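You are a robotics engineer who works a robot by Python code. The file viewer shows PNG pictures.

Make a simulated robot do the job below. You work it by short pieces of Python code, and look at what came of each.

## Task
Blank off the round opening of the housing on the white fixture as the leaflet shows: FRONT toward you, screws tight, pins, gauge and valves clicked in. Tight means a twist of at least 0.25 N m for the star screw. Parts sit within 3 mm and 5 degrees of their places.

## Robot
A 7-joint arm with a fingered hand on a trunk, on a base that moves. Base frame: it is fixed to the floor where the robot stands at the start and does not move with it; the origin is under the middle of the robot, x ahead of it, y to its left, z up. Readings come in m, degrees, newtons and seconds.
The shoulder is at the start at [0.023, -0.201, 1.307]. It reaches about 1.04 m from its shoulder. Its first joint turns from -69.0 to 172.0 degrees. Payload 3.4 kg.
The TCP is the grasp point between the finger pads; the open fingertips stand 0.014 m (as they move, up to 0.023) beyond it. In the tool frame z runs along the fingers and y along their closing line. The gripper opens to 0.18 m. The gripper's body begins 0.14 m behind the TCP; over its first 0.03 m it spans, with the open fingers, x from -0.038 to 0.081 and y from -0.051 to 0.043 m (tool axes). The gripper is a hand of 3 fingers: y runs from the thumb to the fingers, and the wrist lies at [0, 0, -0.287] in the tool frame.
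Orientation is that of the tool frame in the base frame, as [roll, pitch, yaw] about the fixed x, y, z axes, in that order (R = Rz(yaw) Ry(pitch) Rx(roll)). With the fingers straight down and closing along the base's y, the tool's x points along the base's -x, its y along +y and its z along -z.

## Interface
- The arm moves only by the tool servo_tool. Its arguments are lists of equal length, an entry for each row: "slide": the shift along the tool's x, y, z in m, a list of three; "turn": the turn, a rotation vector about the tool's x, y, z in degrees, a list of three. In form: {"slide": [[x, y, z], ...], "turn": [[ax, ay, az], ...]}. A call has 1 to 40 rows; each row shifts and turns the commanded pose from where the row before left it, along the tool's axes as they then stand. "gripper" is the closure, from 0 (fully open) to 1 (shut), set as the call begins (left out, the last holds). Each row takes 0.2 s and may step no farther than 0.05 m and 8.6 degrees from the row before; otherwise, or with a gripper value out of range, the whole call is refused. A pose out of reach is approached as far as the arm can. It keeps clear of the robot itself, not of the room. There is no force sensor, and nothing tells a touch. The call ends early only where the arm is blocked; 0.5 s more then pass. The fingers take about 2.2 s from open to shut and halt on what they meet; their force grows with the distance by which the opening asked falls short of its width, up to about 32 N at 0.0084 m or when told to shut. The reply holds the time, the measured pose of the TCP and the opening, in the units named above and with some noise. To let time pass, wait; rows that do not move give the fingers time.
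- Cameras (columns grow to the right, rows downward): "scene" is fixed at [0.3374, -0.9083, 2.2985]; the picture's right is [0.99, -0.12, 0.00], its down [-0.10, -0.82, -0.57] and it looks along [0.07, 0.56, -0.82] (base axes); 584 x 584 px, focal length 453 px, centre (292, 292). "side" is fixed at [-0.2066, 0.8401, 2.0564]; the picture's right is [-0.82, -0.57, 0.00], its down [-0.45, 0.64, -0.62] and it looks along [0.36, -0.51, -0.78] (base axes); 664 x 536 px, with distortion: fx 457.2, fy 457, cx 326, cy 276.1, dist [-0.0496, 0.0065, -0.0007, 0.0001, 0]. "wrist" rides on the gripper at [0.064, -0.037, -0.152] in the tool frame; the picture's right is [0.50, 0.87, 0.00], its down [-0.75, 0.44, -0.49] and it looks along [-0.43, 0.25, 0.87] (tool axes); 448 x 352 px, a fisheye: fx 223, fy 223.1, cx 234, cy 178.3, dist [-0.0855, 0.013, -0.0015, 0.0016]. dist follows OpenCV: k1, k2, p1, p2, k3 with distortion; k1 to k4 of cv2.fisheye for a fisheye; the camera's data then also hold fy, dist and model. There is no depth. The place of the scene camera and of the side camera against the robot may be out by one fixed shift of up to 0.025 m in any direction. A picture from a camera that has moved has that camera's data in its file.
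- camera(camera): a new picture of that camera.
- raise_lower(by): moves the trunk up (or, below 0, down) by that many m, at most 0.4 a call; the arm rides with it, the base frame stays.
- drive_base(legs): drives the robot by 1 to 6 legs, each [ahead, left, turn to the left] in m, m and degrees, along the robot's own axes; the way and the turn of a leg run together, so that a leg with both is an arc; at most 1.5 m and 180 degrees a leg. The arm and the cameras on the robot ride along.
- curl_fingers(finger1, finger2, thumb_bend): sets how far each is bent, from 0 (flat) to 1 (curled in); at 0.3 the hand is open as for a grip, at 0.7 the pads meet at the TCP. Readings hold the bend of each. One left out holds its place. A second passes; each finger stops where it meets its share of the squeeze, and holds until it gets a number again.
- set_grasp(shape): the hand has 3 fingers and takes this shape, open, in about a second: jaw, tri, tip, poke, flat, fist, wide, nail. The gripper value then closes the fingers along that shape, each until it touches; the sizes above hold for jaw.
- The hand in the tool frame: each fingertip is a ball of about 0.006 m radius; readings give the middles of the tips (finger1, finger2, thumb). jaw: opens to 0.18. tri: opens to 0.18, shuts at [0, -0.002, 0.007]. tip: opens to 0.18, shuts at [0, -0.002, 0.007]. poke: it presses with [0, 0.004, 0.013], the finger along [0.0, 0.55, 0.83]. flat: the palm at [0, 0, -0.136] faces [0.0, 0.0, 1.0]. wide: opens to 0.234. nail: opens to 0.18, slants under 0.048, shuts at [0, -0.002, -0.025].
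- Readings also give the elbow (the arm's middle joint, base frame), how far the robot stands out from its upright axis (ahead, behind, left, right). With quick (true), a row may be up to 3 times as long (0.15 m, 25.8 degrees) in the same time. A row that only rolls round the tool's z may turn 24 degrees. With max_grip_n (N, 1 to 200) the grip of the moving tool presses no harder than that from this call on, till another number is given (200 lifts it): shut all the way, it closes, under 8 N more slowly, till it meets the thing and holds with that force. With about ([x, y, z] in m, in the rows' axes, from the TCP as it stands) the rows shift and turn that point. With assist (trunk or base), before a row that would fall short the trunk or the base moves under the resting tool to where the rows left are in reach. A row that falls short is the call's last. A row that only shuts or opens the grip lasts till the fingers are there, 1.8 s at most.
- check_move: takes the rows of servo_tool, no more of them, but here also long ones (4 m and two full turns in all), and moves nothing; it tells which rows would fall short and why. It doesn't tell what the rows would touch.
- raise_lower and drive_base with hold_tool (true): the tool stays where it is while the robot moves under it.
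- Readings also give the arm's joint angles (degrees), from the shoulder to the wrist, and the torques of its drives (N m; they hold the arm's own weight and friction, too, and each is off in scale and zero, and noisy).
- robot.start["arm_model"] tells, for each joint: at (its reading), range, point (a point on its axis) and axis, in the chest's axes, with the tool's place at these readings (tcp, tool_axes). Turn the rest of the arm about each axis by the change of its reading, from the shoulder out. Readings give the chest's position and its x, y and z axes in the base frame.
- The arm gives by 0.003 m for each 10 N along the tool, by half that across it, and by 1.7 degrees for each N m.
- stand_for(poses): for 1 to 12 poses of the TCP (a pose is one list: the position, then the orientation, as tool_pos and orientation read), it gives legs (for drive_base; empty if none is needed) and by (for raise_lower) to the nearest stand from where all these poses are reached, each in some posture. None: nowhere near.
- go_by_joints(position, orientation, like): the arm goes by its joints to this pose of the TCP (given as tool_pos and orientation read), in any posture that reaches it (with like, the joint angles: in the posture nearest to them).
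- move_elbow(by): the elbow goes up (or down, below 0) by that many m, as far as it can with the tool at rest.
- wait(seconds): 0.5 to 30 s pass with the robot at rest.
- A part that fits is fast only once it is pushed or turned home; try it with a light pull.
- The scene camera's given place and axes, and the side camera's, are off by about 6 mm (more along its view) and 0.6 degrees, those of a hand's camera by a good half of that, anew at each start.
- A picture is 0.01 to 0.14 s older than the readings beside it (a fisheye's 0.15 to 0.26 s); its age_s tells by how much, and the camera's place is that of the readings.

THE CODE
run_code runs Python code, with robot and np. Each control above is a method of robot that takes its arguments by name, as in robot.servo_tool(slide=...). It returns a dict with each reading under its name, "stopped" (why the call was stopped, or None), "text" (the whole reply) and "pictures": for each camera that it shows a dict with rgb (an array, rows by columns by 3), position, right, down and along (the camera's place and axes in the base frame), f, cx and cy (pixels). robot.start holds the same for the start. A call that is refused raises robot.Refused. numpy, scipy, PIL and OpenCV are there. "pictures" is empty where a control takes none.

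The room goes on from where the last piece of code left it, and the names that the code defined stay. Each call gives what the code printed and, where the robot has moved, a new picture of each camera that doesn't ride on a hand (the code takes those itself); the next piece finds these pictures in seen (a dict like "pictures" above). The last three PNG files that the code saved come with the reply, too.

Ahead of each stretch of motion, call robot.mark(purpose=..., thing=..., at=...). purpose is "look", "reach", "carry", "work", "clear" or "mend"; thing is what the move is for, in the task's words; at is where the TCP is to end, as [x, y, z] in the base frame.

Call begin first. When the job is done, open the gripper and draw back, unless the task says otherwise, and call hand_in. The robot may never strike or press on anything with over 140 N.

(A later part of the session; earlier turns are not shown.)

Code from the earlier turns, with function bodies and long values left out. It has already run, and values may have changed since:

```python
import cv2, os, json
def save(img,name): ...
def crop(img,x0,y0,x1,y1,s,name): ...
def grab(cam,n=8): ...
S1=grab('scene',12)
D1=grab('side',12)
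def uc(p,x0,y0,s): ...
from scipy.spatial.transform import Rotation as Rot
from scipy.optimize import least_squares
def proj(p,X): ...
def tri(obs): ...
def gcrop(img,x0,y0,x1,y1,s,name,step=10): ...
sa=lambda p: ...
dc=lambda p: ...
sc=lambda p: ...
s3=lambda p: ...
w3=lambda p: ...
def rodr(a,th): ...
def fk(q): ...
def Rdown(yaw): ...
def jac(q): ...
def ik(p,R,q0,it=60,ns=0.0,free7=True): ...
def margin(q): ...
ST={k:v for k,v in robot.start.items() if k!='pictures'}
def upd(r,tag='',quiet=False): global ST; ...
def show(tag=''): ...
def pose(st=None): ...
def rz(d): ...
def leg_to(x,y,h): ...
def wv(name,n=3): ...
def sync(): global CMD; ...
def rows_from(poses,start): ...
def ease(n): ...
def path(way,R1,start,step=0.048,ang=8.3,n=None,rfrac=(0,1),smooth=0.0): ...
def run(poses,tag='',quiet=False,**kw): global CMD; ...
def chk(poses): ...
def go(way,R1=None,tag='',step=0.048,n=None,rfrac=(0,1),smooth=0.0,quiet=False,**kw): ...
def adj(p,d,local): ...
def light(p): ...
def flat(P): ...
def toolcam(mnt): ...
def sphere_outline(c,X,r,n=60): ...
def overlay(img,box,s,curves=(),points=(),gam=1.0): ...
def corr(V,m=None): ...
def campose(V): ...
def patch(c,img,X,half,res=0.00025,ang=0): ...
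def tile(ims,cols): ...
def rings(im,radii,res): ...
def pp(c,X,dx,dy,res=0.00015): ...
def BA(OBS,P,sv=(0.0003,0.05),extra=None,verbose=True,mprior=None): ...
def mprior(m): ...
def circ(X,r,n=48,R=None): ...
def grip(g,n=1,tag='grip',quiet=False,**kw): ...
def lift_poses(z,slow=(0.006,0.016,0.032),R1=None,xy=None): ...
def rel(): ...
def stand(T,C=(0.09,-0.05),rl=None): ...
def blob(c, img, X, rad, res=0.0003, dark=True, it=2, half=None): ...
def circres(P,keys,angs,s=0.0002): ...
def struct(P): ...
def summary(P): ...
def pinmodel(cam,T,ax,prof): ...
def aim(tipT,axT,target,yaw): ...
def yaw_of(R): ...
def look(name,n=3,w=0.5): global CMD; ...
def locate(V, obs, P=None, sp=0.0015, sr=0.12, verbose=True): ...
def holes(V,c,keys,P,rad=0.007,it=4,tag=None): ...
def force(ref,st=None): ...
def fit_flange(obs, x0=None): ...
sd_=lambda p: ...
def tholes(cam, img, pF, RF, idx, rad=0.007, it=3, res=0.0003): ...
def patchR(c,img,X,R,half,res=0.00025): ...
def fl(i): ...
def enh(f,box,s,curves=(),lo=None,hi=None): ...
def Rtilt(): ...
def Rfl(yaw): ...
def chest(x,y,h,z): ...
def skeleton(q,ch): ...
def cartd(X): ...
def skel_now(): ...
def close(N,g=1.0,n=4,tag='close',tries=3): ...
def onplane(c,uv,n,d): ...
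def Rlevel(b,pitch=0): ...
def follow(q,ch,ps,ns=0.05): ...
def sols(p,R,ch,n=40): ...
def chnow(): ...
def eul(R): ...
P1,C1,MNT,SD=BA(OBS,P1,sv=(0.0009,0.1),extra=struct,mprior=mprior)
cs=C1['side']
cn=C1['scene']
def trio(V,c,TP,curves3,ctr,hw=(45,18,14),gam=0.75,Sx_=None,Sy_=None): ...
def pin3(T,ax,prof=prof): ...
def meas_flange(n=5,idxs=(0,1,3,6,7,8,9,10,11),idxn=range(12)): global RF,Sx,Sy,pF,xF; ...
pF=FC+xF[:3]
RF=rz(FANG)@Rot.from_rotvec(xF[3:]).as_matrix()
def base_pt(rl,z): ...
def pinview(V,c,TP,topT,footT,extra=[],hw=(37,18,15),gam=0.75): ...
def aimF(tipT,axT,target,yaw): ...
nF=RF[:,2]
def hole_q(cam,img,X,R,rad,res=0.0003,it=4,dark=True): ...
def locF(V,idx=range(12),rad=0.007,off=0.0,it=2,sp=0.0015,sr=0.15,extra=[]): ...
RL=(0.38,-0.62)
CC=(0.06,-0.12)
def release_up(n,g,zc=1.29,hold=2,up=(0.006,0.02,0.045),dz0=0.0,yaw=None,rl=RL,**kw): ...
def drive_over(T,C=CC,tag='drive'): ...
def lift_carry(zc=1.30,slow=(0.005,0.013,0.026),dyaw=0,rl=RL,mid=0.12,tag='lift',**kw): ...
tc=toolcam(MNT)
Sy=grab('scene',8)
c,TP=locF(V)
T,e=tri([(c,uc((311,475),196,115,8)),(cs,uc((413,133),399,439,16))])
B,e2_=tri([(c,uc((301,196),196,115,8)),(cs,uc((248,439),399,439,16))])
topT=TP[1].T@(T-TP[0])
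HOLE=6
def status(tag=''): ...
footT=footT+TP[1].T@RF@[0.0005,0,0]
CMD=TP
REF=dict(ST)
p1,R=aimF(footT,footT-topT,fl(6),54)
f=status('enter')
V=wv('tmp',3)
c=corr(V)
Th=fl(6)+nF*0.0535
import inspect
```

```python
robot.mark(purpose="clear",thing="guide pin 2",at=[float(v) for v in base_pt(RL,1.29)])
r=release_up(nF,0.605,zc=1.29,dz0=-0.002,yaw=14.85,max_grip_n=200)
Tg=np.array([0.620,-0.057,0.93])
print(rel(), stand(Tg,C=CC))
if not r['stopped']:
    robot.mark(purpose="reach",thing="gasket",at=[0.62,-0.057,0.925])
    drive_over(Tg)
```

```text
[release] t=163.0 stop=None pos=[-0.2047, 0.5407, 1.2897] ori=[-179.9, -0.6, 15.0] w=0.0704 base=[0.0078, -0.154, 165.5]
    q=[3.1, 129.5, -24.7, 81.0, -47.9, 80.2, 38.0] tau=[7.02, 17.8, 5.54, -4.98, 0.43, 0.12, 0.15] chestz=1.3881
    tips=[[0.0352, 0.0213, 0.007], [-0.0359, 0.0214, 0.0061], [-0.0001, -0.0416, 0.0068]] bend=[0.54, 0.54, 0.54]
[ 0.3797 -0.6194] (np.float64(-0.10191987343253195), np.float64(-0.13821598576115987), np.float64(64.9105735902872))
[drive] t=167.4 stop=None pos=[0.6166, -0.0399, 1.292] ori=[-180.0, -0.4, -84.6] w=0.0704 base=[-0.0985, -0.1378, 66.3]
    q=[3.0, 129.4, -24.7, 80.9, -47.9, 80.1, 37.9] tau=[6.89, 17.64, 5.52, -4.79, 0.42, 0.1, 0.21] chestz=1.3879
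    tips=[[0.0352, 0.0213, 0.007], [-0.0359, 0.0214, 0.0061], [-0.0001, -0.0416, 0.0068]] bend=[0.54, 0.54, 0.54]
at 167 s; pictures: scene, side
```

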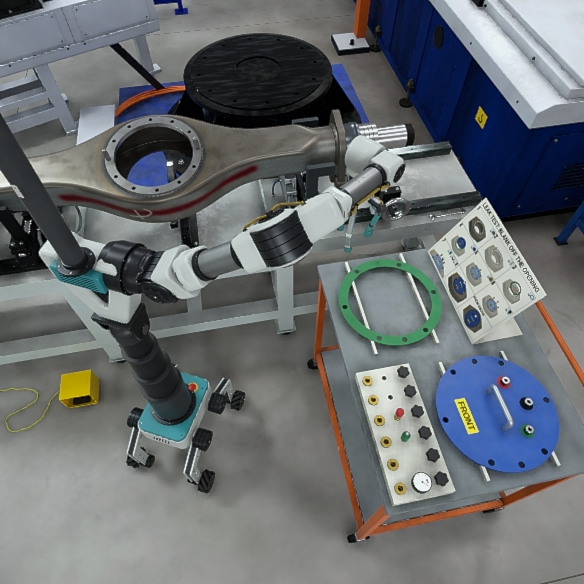

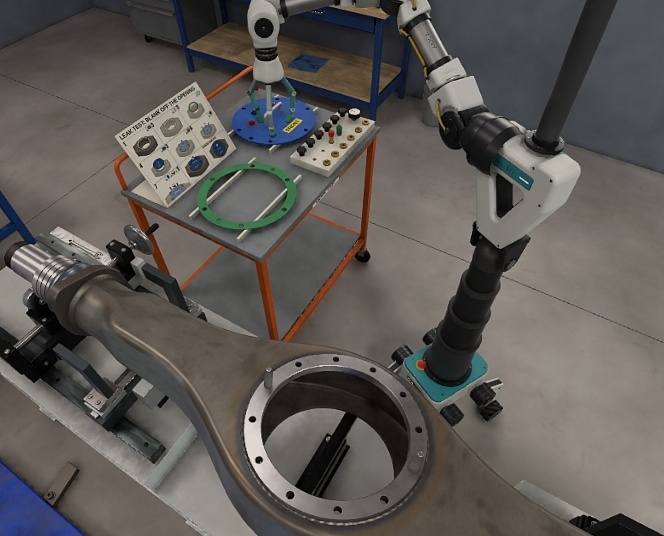

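```python
print(pF,RF[:,2])
o=meas_flange(5,idxs=(1,2,3,4,5,7,8,9,10,11),idxn=(1,2,3,4,5,7,8,9,10,11))
print(pF,RF[:,2]); 
V=wv('g1',3)
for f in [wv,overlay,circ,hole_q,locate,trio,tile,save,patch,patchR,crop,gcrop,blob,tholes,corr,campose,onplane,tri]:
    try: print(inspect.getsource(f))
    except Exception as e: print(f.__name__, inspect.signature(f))
print({k:np.round(v,4) for k,v in P1.items()})
```

```text
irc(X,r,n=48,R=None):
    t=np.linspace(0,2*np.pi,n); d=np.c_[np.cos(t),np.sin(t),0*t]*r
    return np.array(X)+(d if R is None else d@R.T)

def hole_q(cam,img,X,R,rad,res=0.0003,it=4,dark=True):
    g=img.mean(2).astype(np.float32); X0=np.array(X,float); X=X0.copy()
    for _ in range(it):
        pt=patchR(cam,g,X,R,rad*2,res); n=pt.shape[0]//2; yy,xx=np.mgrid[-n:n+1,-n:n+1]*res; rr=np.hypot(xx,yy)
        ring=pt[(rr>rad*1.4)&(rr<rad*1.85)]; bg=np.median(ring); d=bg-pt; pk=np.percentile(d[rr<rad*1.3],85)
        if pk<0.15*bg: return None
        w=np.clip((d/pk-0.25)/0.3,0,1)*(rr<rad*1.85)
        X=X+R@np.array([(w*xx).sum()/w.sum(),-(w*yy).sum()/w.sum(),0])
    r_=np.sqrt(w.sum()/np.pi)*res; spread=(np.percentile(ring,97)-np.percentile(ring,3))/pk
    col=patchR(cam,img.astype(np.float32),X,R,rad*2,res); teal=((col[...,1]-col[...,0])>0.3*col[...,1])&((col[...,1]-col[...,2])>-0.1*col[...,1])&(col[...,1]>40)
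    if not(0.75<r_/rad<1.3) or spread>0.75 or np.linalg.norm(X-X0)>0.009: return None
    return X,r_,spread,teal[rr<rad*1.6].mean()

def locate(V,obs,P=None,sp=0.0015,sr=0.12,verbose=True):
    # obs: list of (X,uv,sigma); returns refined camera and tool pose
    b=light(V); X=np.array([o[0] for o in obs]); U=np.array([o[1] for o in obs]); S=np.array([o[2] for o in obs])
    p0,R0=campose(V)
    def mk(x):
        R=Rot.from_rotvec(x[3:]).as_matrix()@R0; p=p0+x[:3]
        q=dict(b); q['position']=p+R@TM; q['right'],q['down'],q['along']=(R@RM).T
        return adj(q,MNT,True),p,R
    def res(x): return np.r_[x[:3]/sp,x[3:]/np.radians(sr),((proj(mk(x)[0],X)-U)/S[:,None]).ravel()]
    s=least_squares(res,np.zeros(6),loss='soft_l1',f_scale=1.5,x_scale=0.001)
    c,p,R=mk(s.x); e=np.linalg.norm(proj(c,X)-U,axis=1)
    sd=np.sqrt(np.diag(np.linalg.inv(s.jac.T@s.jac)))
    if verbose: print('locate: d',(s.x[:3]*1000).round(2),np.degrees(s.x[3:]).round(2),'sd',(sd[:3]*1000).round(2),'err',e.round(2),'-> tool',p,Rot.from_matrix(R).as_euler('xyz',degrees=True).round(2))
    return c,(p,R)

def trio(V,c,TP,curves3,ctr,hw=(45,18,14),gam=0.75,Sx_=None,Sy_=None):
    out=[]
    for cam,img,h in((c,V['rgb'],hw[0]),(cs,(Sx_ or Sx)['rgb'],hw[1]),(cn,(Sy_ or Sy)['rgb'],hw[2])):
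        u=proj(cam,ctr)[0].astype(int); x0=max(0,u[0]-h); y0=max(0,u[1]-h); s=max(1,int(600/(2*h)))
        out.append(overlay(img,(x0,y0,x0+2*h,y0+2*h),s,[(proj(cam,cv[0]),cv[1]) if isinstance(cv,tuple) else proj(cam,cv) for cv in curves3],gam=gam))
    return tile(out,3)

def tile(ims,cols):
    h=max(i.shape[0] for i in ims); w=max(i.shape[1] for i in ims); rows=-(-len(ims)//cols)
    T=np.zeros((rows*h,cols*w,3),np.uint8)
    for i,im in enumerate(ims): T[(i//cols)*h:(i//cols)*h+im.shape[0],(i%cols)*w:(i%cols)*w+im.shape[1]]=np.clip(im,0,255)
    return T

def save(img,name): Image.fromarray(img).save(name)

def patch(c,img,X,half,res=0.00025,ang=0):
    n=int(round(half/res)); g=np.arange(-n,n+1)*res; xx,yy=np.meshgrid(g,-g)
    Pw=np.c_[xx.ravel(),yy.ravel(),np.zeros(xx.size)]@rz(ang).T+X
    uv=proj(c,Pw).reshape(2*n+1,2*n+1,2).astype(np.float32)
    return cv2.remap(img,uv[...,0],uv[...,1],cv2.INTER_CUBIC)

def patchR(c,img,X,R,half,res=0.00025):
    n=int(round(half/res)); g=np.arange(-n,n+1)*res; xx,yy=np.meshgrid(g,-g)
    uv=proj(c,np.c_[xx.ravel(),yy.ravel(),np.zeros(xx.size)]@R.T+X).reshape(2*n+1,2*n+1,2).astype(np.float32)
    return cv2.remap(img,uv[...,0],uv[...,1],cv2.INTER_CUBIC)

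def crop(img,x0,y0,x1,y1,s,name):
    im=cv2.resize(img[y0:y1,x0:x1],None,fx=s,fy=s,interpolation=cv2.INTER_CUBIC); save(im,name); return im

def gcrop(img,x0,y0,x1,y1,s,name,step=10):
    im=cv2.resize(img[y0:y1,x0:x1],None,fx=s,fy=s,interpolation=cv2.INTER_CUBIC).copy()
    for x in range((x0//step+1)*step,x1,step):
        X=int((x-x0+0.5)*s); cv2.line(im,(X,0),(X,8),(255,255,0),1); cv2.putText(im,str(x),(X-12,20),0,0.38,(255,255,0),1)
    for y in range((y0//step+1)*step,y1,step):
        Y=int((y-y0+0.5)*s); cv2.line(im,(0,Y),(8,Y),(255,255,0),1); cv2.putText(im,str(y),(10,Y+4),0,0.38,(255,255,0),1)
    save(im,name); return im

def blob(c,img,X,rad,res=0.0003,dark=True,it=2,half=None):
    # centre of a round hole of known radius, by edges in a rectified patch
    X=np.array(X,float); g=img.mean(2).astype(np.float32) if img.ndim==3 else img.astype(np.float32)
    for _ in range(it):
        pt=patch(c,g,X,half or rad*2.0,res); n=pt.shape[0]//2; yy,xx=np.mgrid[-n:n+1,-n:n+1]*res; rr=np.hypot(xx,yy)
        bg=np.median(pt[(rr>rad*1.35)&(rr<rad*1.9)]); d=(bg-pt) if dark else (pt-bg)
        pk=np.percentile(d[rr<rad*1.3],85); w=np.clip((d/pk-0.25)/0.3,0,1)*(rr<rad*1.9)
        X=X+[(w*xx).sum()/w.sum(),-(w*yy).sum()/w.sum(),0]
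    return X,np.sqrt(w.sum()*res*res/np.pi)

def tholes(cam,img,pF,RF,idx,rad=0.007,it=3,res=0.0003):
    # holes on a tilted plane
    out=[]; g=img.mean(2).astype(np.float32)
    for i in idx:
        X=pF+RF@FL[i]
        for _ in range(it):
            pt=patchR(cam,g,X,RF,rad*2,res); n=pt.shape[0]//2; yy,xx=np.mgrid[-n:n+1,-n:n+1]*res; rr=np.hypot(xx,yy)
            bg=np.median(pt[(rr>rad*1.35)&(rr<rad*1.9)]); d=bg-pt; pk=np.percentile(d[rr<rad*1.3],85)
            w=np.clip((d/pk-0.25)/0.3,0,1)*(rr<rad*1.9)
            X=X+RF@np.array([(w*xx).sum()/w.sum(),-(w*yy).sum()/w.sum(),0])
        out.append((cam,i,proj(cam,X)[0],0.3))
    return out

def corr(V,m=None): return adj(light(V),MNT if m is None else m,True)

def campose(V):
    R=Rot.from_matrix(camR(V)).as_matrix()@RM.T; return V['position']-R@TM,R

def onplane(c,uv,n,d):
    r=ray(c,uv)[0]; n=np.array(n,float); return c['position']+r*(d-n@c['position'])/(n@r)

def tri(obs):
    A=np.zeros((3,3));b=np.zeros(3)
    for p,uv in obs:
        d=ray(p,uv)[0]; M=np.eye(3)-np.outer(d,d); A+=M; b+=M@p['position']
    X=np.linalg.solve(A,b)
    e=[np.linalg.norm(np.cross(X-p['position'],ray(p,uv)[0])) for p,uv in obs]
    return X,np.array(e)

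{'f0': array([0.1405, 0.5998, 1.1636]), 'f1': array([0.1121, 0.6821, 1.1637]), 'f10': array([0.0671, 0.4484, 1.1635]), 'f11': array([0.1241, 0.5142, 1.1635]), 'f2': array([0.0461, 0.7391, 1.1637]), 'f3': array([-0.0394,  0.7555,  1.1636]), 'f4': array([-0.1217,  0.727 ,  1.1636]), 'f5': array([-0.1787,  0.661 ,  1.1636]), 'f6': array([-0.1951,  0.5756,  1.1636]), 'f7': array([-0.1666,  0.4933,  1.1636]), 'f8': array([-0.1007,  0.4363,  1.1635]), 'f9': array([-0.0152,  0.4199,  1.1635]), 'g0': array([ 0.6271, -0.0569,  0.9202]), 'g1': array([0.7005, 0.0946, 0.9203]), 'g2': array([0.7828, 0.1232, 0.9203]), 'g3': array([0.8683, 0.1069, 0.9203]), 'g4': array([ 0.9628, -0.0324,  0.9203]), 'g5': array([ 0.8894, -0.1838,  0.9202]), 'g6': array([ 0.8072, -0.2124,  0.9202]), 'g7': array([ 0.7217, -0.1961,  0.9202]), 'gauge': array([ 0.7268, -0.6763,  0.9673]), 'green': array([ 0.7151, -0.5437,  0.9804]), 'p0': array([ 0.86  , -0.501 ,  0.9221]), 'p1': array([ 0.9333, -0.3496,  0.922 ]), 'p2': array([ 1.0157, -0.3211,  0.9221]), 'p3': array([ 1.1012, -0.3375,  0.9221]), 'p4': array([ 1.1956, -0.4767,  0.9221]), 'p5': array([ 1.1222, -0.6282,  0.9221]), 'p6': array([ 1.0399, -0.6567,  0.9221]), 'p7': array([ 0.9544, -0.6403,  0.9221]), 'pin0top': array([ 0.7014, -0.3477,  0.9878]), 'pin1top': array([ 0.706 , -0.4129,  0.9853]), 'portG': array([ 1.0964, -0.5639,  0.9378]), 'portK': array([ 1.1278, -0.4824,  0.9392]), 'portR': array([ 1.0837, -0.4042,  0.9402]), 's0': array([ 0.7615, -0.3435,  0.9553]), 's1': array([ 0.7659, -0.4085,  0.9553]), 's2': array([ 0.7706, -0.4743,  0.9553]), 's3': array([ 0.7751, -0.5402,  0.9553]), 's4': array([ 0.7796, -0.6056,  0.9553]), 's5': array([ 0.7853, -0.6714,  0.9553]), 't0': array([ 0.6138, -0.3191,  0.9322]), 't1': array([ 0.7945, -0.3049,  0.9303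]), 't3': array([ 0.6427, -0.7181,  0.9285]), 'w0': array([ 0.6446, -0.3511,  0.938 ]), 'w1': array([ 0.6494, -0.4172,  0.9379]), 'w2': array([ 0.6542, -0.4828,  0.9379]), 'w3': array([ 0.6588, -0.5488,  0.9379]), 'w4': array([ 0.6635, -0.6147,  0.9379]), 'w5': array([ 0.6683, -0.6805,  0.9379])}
at 167 s; pictures: none, as the robot has not moved
```

```python
print(pF,RF[:,2],nF)
GC=np.array([0.795,-0.0446,0.9202])
c=corr(V)
cur=[proj(c,circ(GC,0.148,96)),proj(c,circ(GC,0.187,96))]+[proj(c,circ(P1['g%d'%i],0.009)) for i in range(8)]
save(overlay(V['rgb'],(0,0,448,352),3,cur),'a.png')
```

```text
[-0.0258  0.5696  1.1615] [ 0.0169 -0.2181  0.9758] [ 0.0143 -0.2161  0.9763]
at 167 s; pictures: a.png
```

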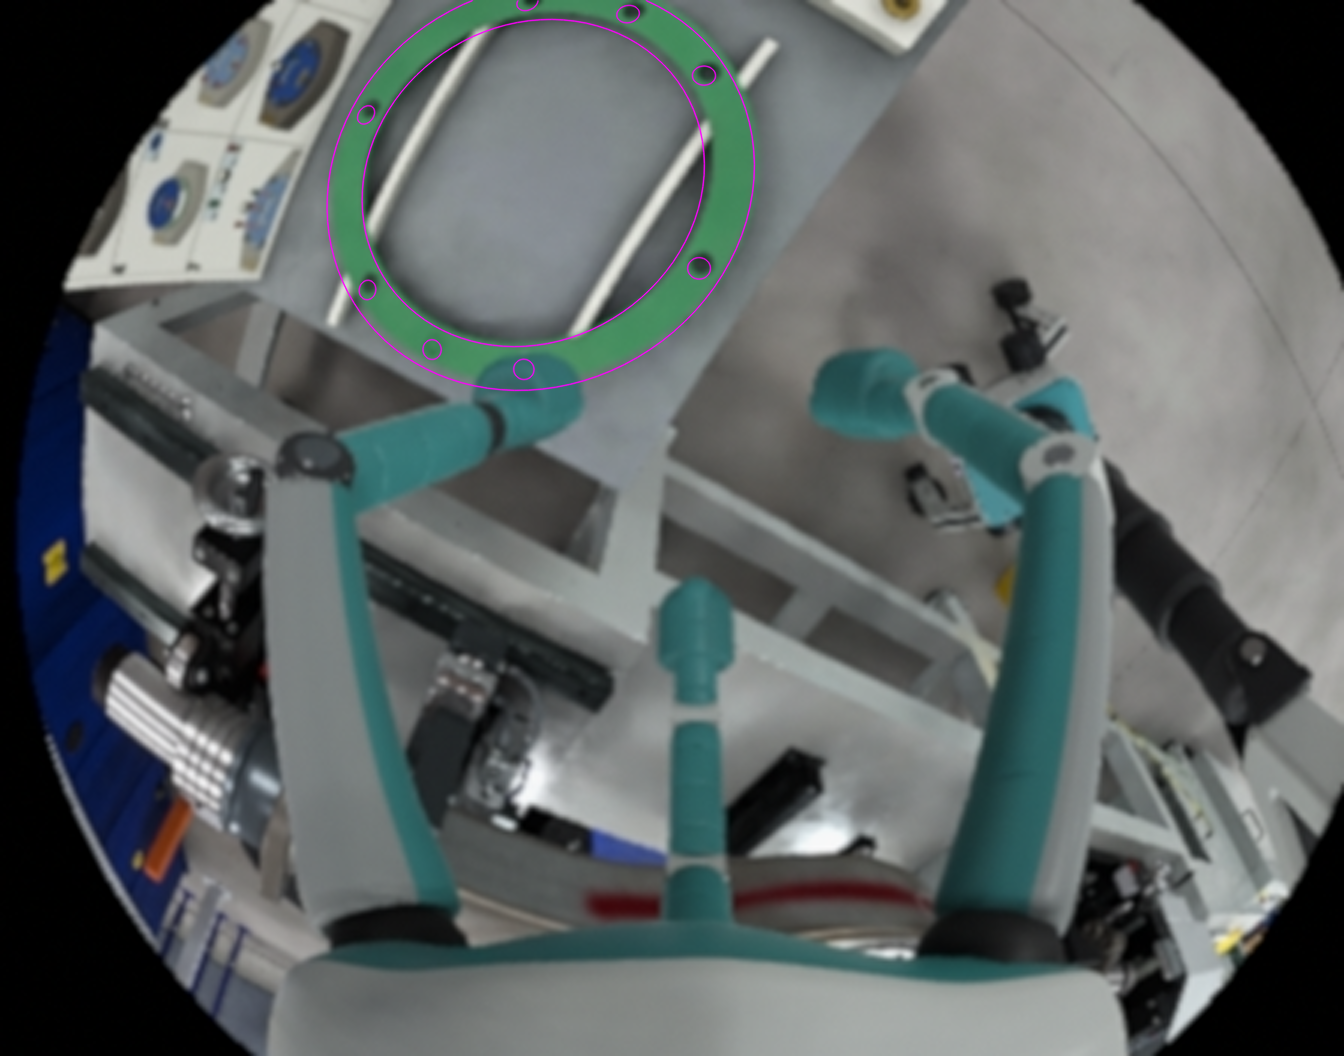

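```python
ug=rz(4.15)@np.array([-1,0,0.])
Tg=GC+ug*0.174
ps=path([[Tg[0],Tg[1],0.968]],Rdown(274.15),CMD)
print(chk(ps))
r=run(ps,'down')
V2=look('g2',4)
c=corr(V2)
cur=[proj(c,circ(GC,0.148,96)),proj(c,circ(GC,0.187,96))]+[proj(c,circ(P1['g%d'%i],0.009)) for i in range(8)]
save(overlay(V2['rgb'],(0,0,448,352),3,cur),'a.png')
```

```text
every row is in reach
fingertips at the last pose, as now bent (base frame): [[0.605, -0.094, 0.961], [0.6, -0.022, 0.96], [0.665, -0.054, 0.961]]
[down] t=169.6 stop=None pos=[0.6246, -0.0549, 0.967] ori=[179.9, 0.0, -85.7] w=0.0704 base=[-0.0984, -0.1378, 66.3]
    q=[-18.6, 105.2, -22.1, 82.6, -65.9, 52.8, 46.0] tau=[8.67, 19.1, 5.32, -1.72, 0.19, 0.02, 0.25] chestz=1.3874
    tips=[[0.0352, 0.0213, 0.007], [-0.0359, 0.0214, 0.0061], [-0.0001, -0.0416, 0.0068]] bend=[0.54, 0.54, 0.54]
at 170 s; pictures: scene, side, a.png
```

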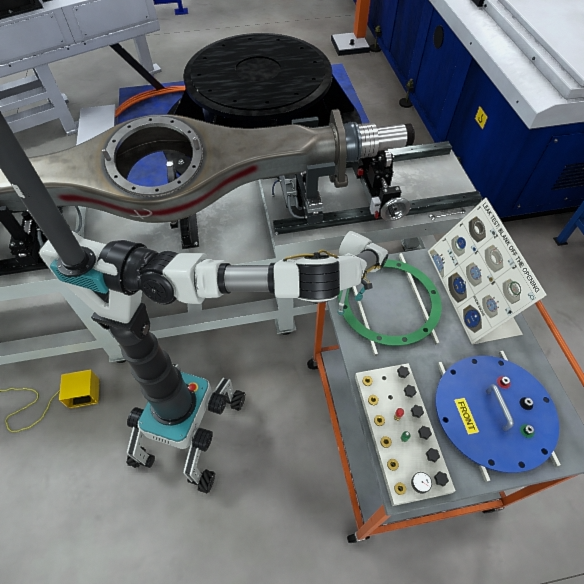

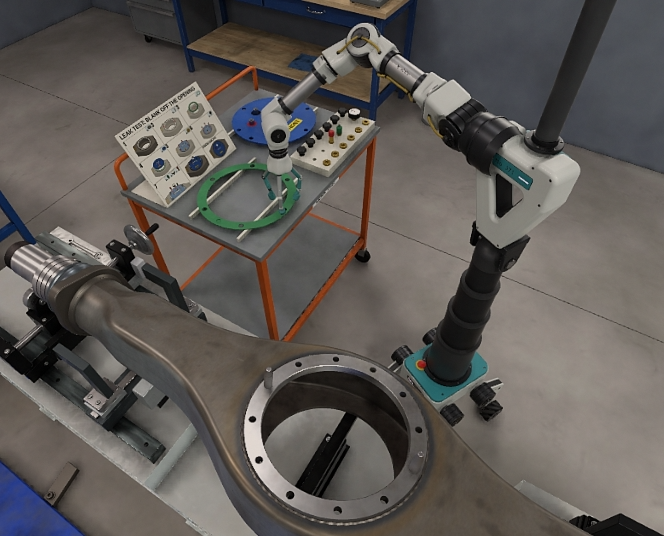

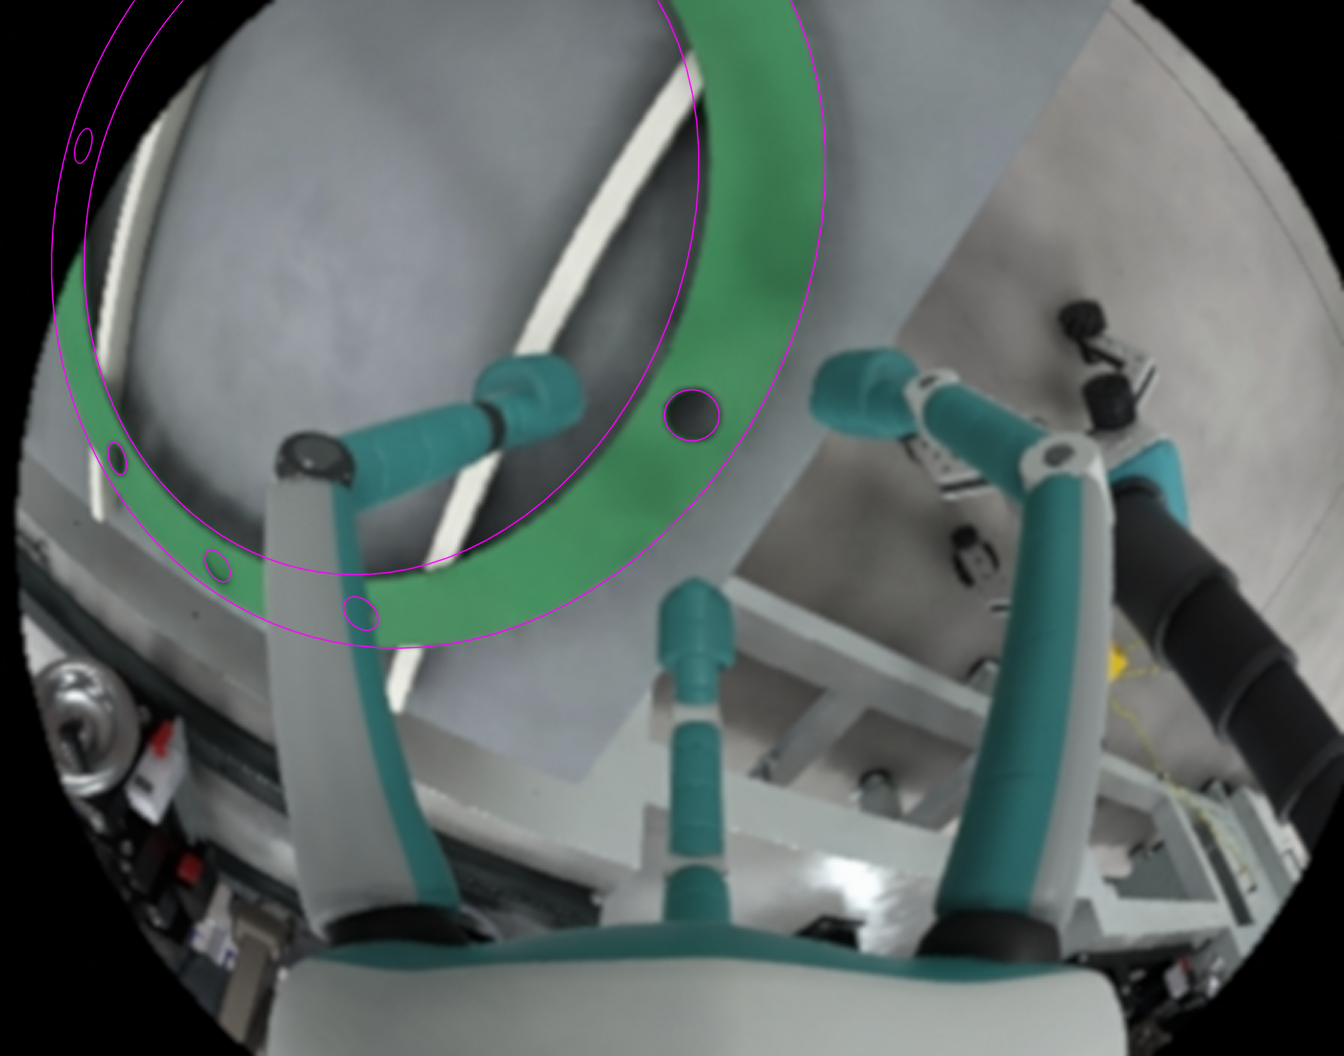

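```python
from scipy.ndimage import map_coordinates
GA_=np.array([180,120,90,60,0,-60,-90,-120.])
GH=np.c_[np.cos(np.radians(GA_)),np.sin(np.radians(GA_)),0*GA_]*0.1683
def greenf(f):
    f=f.astype(np.float32); return np.minimum(f[...,1]-f[...,2],f[...,1]-f[...,0])
def tealm(f):
    f=f.astype(np.float32); return ((f[...,1]-f[...,0])>0.25*f[...,1])&(np.abs(f[...,1]-f[...,2])<0.14*f[...,1])
def edge_obs(cam,F,X,Nout,span=4.0,minc=12):
    # X: 3d edge points, Nout: 3d directions out of the material; returns image points of the edge and normals
    u=proj(cam,X); u2=proj(cam,X+Nout*0.001); tn=proj(cam,X+np.cross(Nout,edge_obs.n)*0.001)-u
    tn/=np.linalg.norm(tn,axis=1)[:,None]; n=np.c_[tn[:,1],-tn[:,0]]; n*=np.sign(((u2-u)*n).sum(1))[:,None]
    s=np.arange(-span,span+0.01,0.25); out=[]
    H,W=F.shape
    for i in range(len(X)):
        if not(5<u[i,0]<W-5 and 5<u[i,1]<H-5): continue
        P=u[i]+s[:,None]*n[i]; pr=map_coordinates(F,[P[:,1],P[:,0]],order=1)
        a=pr[:len(s)//2].max(); b=pr[len(s)//2:].min()
        if a-b<minc or a<minc*0.9: continue
        m=(a+b)/2; k=np.where((pr[:-1]>=m)&(pr[1:]<m))[0]
        if len(k)!=1: continue
        k=k[0]; t=s[k]+(pr[k]-m)/(pr[k]-pr[k+1])*0.25
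        out.append((i,u[i]+t*n[i],n[i]))
    return out
def gask_pts(ri,ro,rh=0.009,n=120):
    t=np.linspace(0,2*np.pi,n,endpoint=False); d=np.c_[np.cos(t),np.sin(t),0*t]
    t2=np.linspace(0,2*np.pi,12,endpoint=False); d2=np.c_[np.cos(t2),np.sin(t2),0*t2]
    X=np.vstack([d*ro,d*ri]+[h+d2*rh for h in GH]); N=np.vstack([d,-d]+[-d2]*8)
    return X,N
def fit_gasket(views,p0,R0,rad=(0.150,0.187,0.009),free_rad=False,spans=(6,4,3),prior=(0.02,10),verbose=True,feat=greenf,minc=12):
    x=np.r_[np.zeros(6),rad]
    Fs=[feat(im) for c,im in views]
    def mk(x): return p0+x[:3],Rot.from_rotvec(x[3:6]).as_matrix()@R0
    for sp in spans:
        p,R=mk(x); Xl,Nl=gask_pts(*x[6:]); edge_obs.n=R[:,2]
        O=[edge_obs(c,F,Xl@R.T+p,Nl@R.T,span=sp if c.get('model','')=='fisheye' or F.shape[1]==448 else min(sp,2.5),minc=minc) for (c,im),F in zip(views,Fs)]
        def res(y):
            p,R=mk(y); Xl,_=gask_pts(*y[6:]); Xw=Xl@R.T+p; out=[y[:3]/prior[0],y[3:6]/np.radians(prior[1]),(y[6:]-rad)/(0.003 if free_rad else 1e-6)]
            for (c,im),o in zip(views,O):
                if not o: continue
                ii=[a[0] for a in o]; U=np.array([a[1] for a in o]); Nn=np.array([a[2] for a in o])
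                out.append(((proj(c,Xw[ii])-U)*Nn).sum(1)/0.4)
            return np.concatenate(out)
        s=least_squares(res,x,loss='soft_l1',f_scale=1.0,x_scale=0.001); x=s.x
    p,R=mk(x); sd=np.sqrt(np.diag(np.linalg.inv(s.jac.T@s.jac)))
    if verbose: print('gasket',p.round(4),Rot.from_matrix(R).as_euler('xyz',degrees=True).round(2),'rad',x[6:].round(4),'n',[len(o) for o in O],'rms px',round(float(np.median(np.abs(s.fun[9:])))*0.4,2),'sd',(sd[:3]*1000).round(2),np.degrees(sd[3:6]).round(2))
    return p,R,x[6:]
def gcurves(c,p,R,rad):
    return [proj(c,circ(p,rad[0],96,R=R)),proj(c,circ(p,rad[1],96,R=R))]+[proj(c,circ(p+R@h,rad[2],R=R)) for h in GH]
c2=corr(V2); c1=corr(V)
pg,Rg,rg=fit_gasket([(c2,V2['f32'])],GC,rz(4.15),free_rad=True)
pg1,Rg1,rg1=fit_gasket([(c1,V['f32'])],GC,rz(4.15),free_rad=True)
pgs,Rgs,rgs=fit_gasket([(cs,S1['f32'] if 'f32' in S1 else S1['rgb']),(cn,Sy['f32'])],GC,rz(4.15),free_rad=True)
pg2,Rg2,_=fit_gasket([(c2,V2['f32'])],GC,rz(4.15),rad=(0.150,0.187,0.009),prior=(0.02,0.2))
print(campose(V2))
save(overlay(V2['rgb'],(0,0,320,240),4,gcurves(c2,pg,Rg,rg)),'a.png')
```

```text
gasket [ 0.7941 -0.0451  0.9172] [ 1.01 -0.02  3.95] rad [0.1504 0.1867 0.009 ] n [157] rms px 0.16 sd [0.19 0.19 0.51] [0.16 0.13 0.08]
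gasket [ 0.7949 -0.0506  0.9169] [ 0.38 -0.14  3.78] rad [0.1502 0.1867 0.0077] n [256] rms px 0.1 sd [0.23 0.2  0.85] [0.24 0.23 0.08]
gasket [ 0.7955 -0.043   0.9161] [0.15 0.05 4.25] rad [0.1502 0.1869 0.0076] n [0, 324] rms px 0.09 sd [0.82 1.51 2.47] [0.13 0.13 0.1 ]
gasket [ 0.7936 -0.0448  0.9165] [ 1.13 -0.38  3.87] rad [0.15  0.187 0.009] n [157] rms px 0.18 sd [0.13 0.17 0.36] [0.15 0.1  0.08]
(array([ 0.6245, -0.0556,  0.9674]), array([[ 0.075 , -0.9972, -0.0022],
       [-0.9972, -0.075 ,  0.0011],
       [-0.0012,  0.0021, -1.    ]]))
at 170 s; pictures: a.png
```

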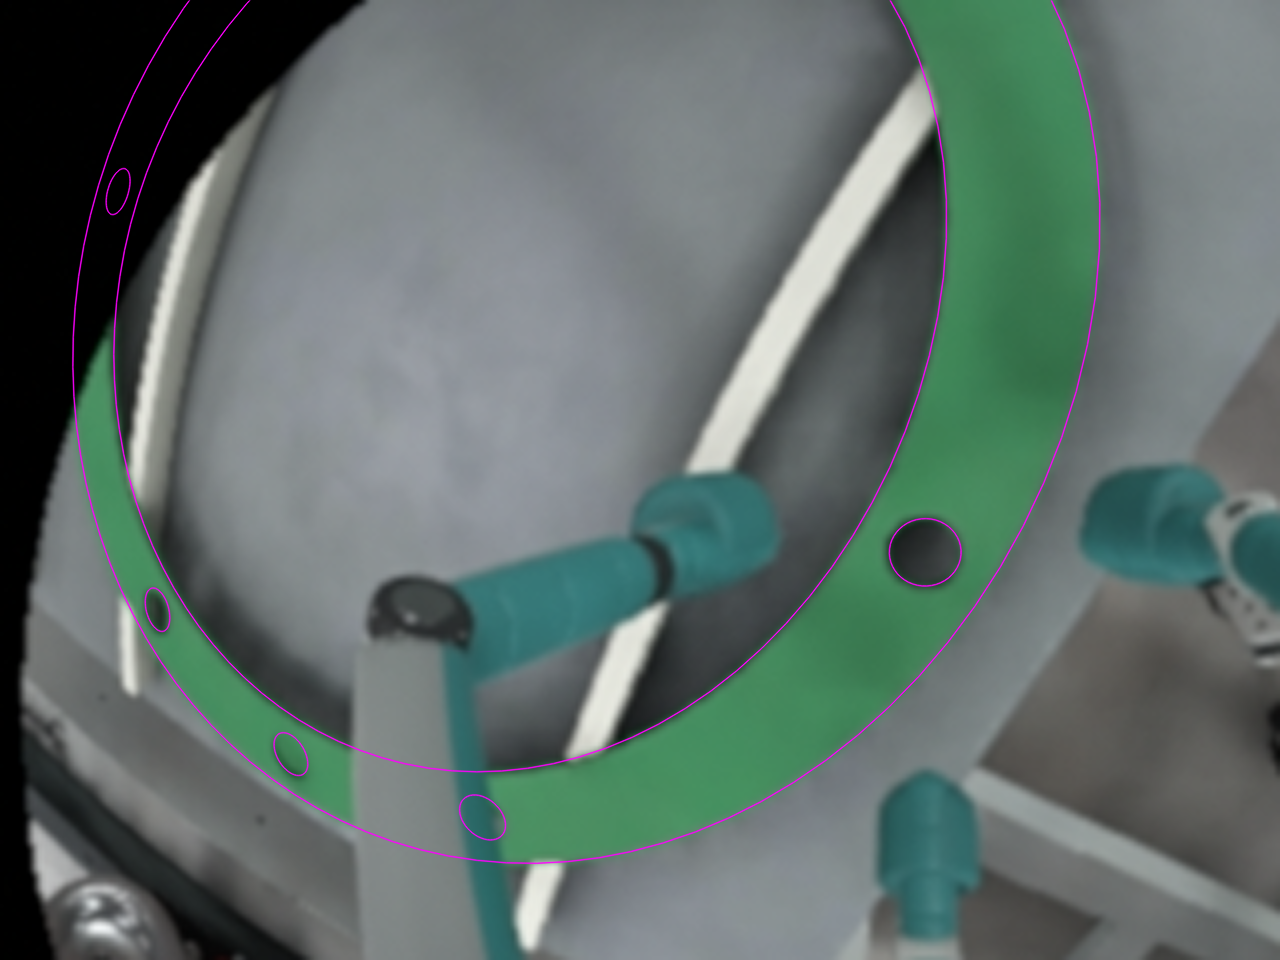

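```python
def gask_world(c,p,R,par,hr=None):
    Xl,Nl=gask_pts(par[0],par[1],par[2]); Xw=Xl@R.T+p; Nw=Nl@R.T
    vis=((c['position']-Xw)*Nw).sum(1)>0
    return Xw-np.outer(vis,R[:,2])*par[3],Nw
def fit_gasket(views,p0,R0,rad=(0.150,0.187,0.009,0.004),free=(0,0,0,0),spans=(6,4,3),prior=(0.02,10),verbose=True,feat=greenf,minc=12,model=gask_world):
    rad=np.array(rad); x=np.r_[np.zeros(6),rad]; sg=np.where(np.array(free)>0,0.003,1e-6)
    Fs=[feat(im) for c,im in views]
    def mk(x): return p0+x[:3],Rot.from_rotvec(x[3:6]).as_matrix()@R0
    for sp in spans:
        p,R=mk(x); edge_obs.n=R[:,2]
        O=[edge_obs(c,F,*model(c,p,R,x[6:]),span=sp if F.shape[1]==448 else min(sp,2.5),minc=minc) for (c,im),F in zip(views,Fs)]
        def res(y):
            p,R=mk(y); out=[y[:3]/prior[0],y[3:6]/np.radians(prior[1]),(y[6:]-rad)/sg]
            for (c,im),o in zip(views,O):
                if not o: continue
                Xw,_=model(c,p,R,y[6:])
                ii=[a[0] for a in o]; U=np.array([a[1] for a in o]); Nn=np.array([a[2] for a in o])
                out.append(((proj(c,Xw[ii])-U)*Nn).sum(1)/0.4)
            return np.concatenate(out)
        s=least_squares(res,x,loss='soft_l1',f_scale=1.0,x_scale=0.001); x=s.x
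    p,R=mk(x); sd=np.sqrt(np.diag(np.linalg.inv(s.jac.T@s.jac)))
    if verbose: print('fit',p.round(4),Rot.from_matrix(R).as_euler('xyz',degrees=True).round(2),'par',x[6:].round(4),'n',[len(o) for o in O],'med px',round(float(np.median(np.abs(s.fun[6+len(rad):])))*0.4,2),'sd',(sd[:3]*1000).round(2),np.degrees(sd[3:6]).round(2),(sd[6:]*1000).round(2))
    return p,R,x[6:]
for fr in [(0,0,0,1),(1,1,1,1)]:
    pg,Rg,rg=fit_gasket([(c2,V2['f32'])],GC,rz(4.15),free=fr); print('  g0',pg+Rg@GH[0])
    pg1,Rg1,rg1=fit_gasket([(c1,V['f32'])],GC,rz(4.15),free=fr); print('  g0',pg1+Rg1@GH[0])
    pgs,Rgs,rgs=fit_gasket([(cs,S1['rgb']),(cn,Sy['f32'])],GC,rz(4.15),free=fr,minc=8); print('  g0',pgs+Rgs@GH[0])
save(tile([cv2.resize(V2['rgb'][130:210,20:100],None,fx=8,fy=8,interpolation=cv2.INTER_CUBIC),cv2.resize(V2['rgb'][100:230,150:310],None,fx=5,fy=5,interpolation=cv2.INTER_CUBIC)],2),'a.png')
```

```text
fit [ 0.7935 -0.0448  0.916 ] [ 1.32 -0.41  3.79] par [ 0.15    0.187   0.009  -0.0002] n [157] med px 0.19 sd [0.13 0.18 0.41] [0.17 0.11 0.08] [0.   0.   0.   0.25]
  g0 [ 0.6256 -0.0559  0.9148]
fit [ 0.7949 -0.0505  0.9173] [ 0.27 -0.06  3.8 ] par [0.15   0.187  0.009  0.0007] n [258] med px 0.17 sd [0.18 0.22 0.59] [0.27 0.25 0.11] [0.   0.   0.   0.54]
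  g0 [ 0.627  -0.0617  0.9171]
fit [ 0.7956 -0.0428  0.9165] [0.15 0.05 4.26] par [0.15   0.187  0.009  0.0013] n [0, 324] med px 0.14 sd [0.48 0.85 1.42] [0.14 0.14 0.11] [0.   0.   0.   0.42]
  g0 [ 0.6278 -0.0553  0.9167]
fit [ 0.7946 -0.045   0.9203] [0.26 0.18 4.21] par [0.1508 0.186  0.0092 0.0021] n [155] med px 0.09 sd [0.19 0.17 0.74] [0.21 0.11 0.09] [0.17 0.25 0.12 0.36]
  g0 [ 0.6267 -0.0574  0.9209]
fit [ 0.7949 -0.0505  0.9188] [0.23 0.06 3.75] par [0.1505 0.1862 0.008  0.0027] n [257] med px 0.08 sd [0.24 0.2  1.  ] [0.24 0.23 0.08] [0.25 0.31 0.19 0.8 ]
  g0 [ 0.627  -0.0616  0.9189]
fit [ 0.7955 -0.0431  0.9175] [0.13 0.06 4.26] par [0.1507 0.1864 0.0081 0.0024] n [0, 324] med px 0.07 sd [0.84 1.54 2.56] [0.13 0.13 0.1 ] [0.33 0.37 0.25 0.8 ]
  g0 [ 0.6276 -0.0556  0.9177]
at 170 s; pictures: a.png
```

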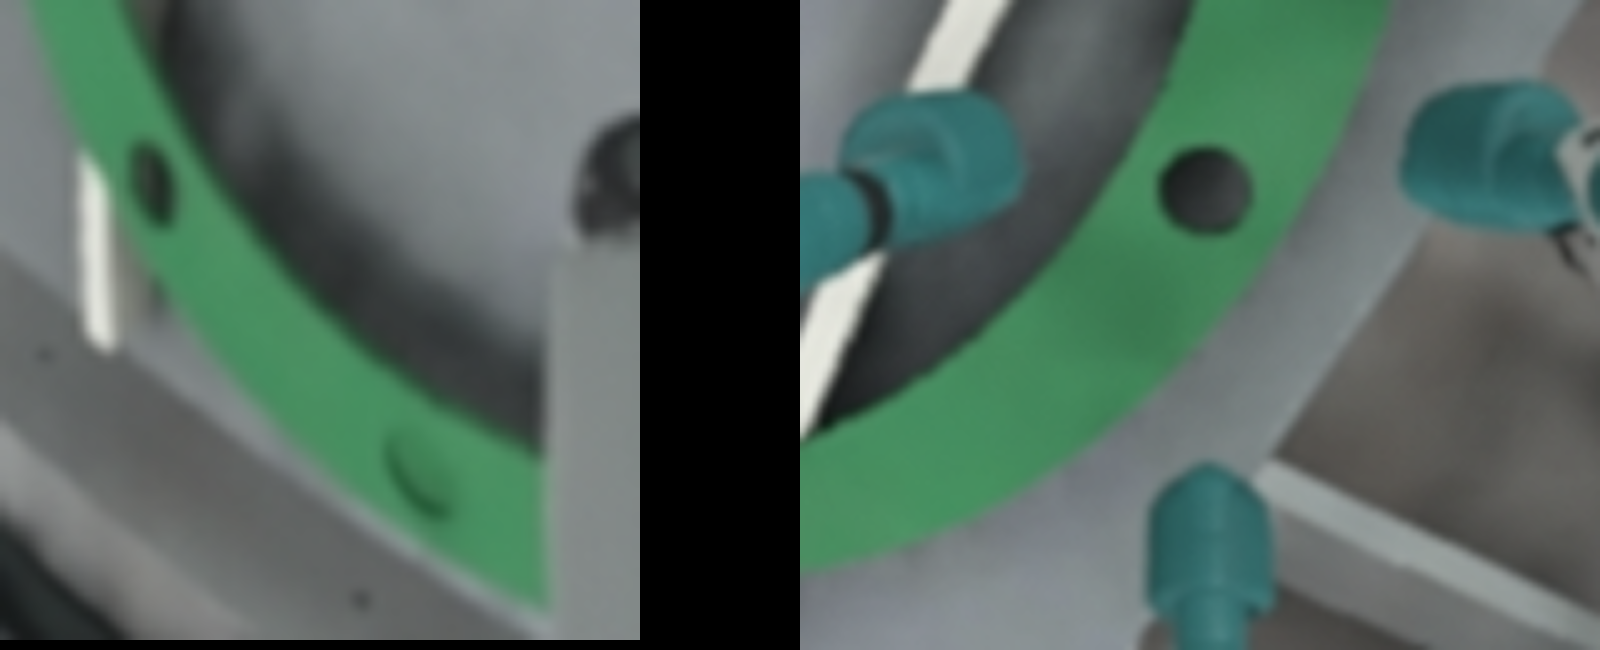

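```python
ims=[]
for cam,im in ((cs,S1['rgb']),(cn,D1['rgb']),(cn,Sy['rgb']),(c1,V['rgb']),(c2,V2['rgb'])):
    for i in range(8): ims.append(patch(cam,im,P1['g%d'%i],0.025,0.0003))
save(tile(ims,8),'a.png')
```

```text
at 170 s; pictures: a.png
```

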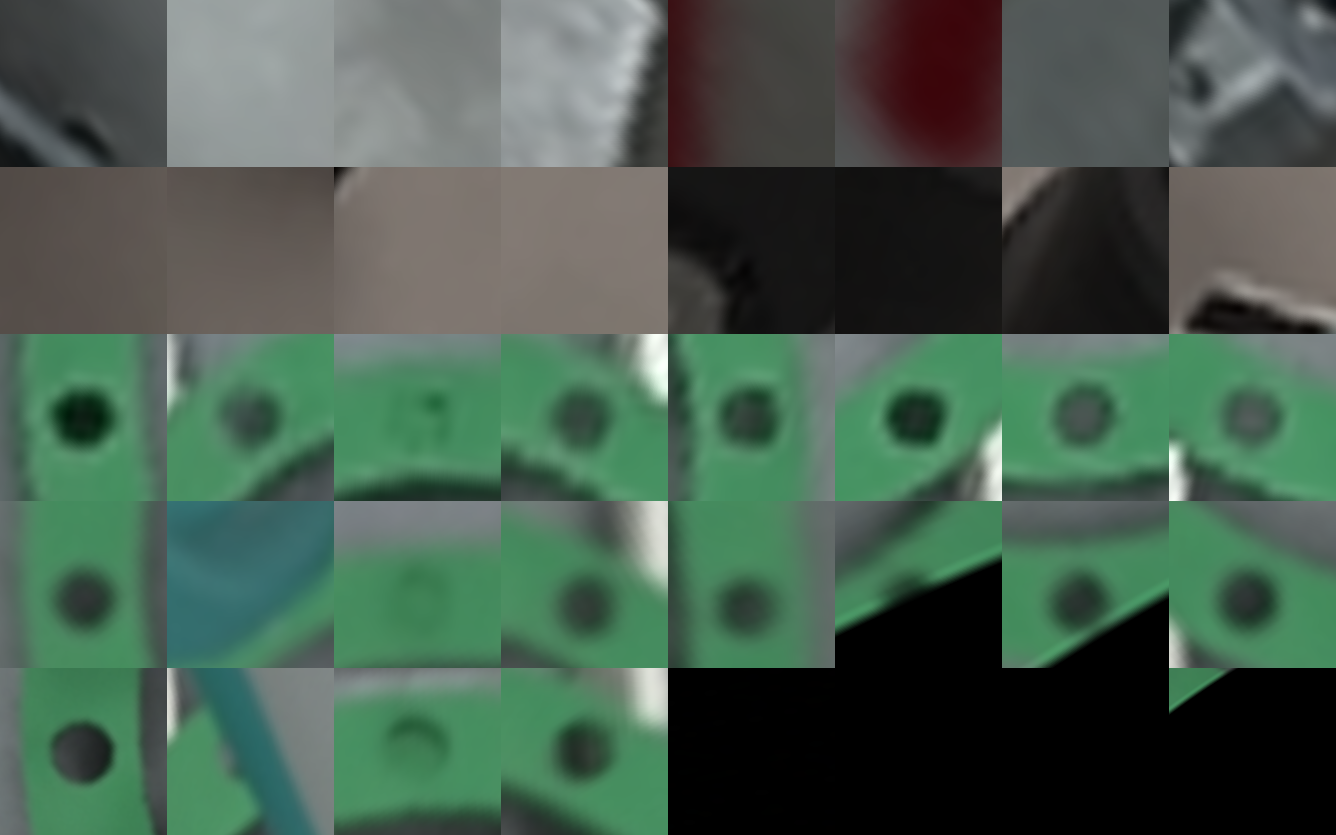

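```python
tips=np.array(ST['fingertips']); print(tips)
def padpts(k,par,tip):
    # surface of revolution about the slanted link; par: dr,dz of the dome's centre from the tip point, slant, radius, dome length, cyl length, power
    an=np.radians([30,150,270][k]); er=np.array([np.cos(an),np.sin(an),0]); et=np.array([-np.sin(an),np.cos(an),0]); ez=np.array([0,0,1.])
    dr,dz,al,a,b,L,pw=par; C=tip+er*dr+ez*dz; ax=-er*np.sin(al)+ez*np.cos(al); e1=er*np.cos(al)+ez*np.sin(al)
    s=np.r_[np.linspace(-L,0,4),b*np.sin(np.linspace(0.05,np.pi/2,16))]; rr=np.where(s<=0,a,a*np.clip(1-(np.clip(s,0,None)/b)**pw,0,1)**(1/pw))
    t=np.linspace(0,2*np.pi,48,endpoint=False)
    return (C+s[:,None,None]*ax+rr[:,None,None]*(np.cos(t)[None,:,None]*e1+np.sin(t)[None,:,None]*et)).reshape(-1,3)
f=V2['f32']; T=((f[...,1]+f[...,2])/2-f[...,0])-1.5*np.abs(f[...,1]-f[...,2])
from scipy.spatial import ConvexHull
def support(P2,angs): return (P2@np.c_[np.cos(angs),np.sin(angs)].T).max(0)
save(overlay(V2['rgb'],(150,105,320,235),7,[],[proj(tc,t)[0] for t in tips]),'a.png')
save(cv2.resize(np.clip(T[105:235,150:320]*4,0,255).astype(np.uint8),None,fx=7,fy=7,interpolation=cv2.INTER_CUBIC),'b.png')
```

```text
[[ 0.0352  0.0213  0.007 ]
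 [-0.0359  0.0214  0.0061]
 [-0.0001 -0.0416  0.0068]]
at 170 s; pictures: a.png, b.png
```

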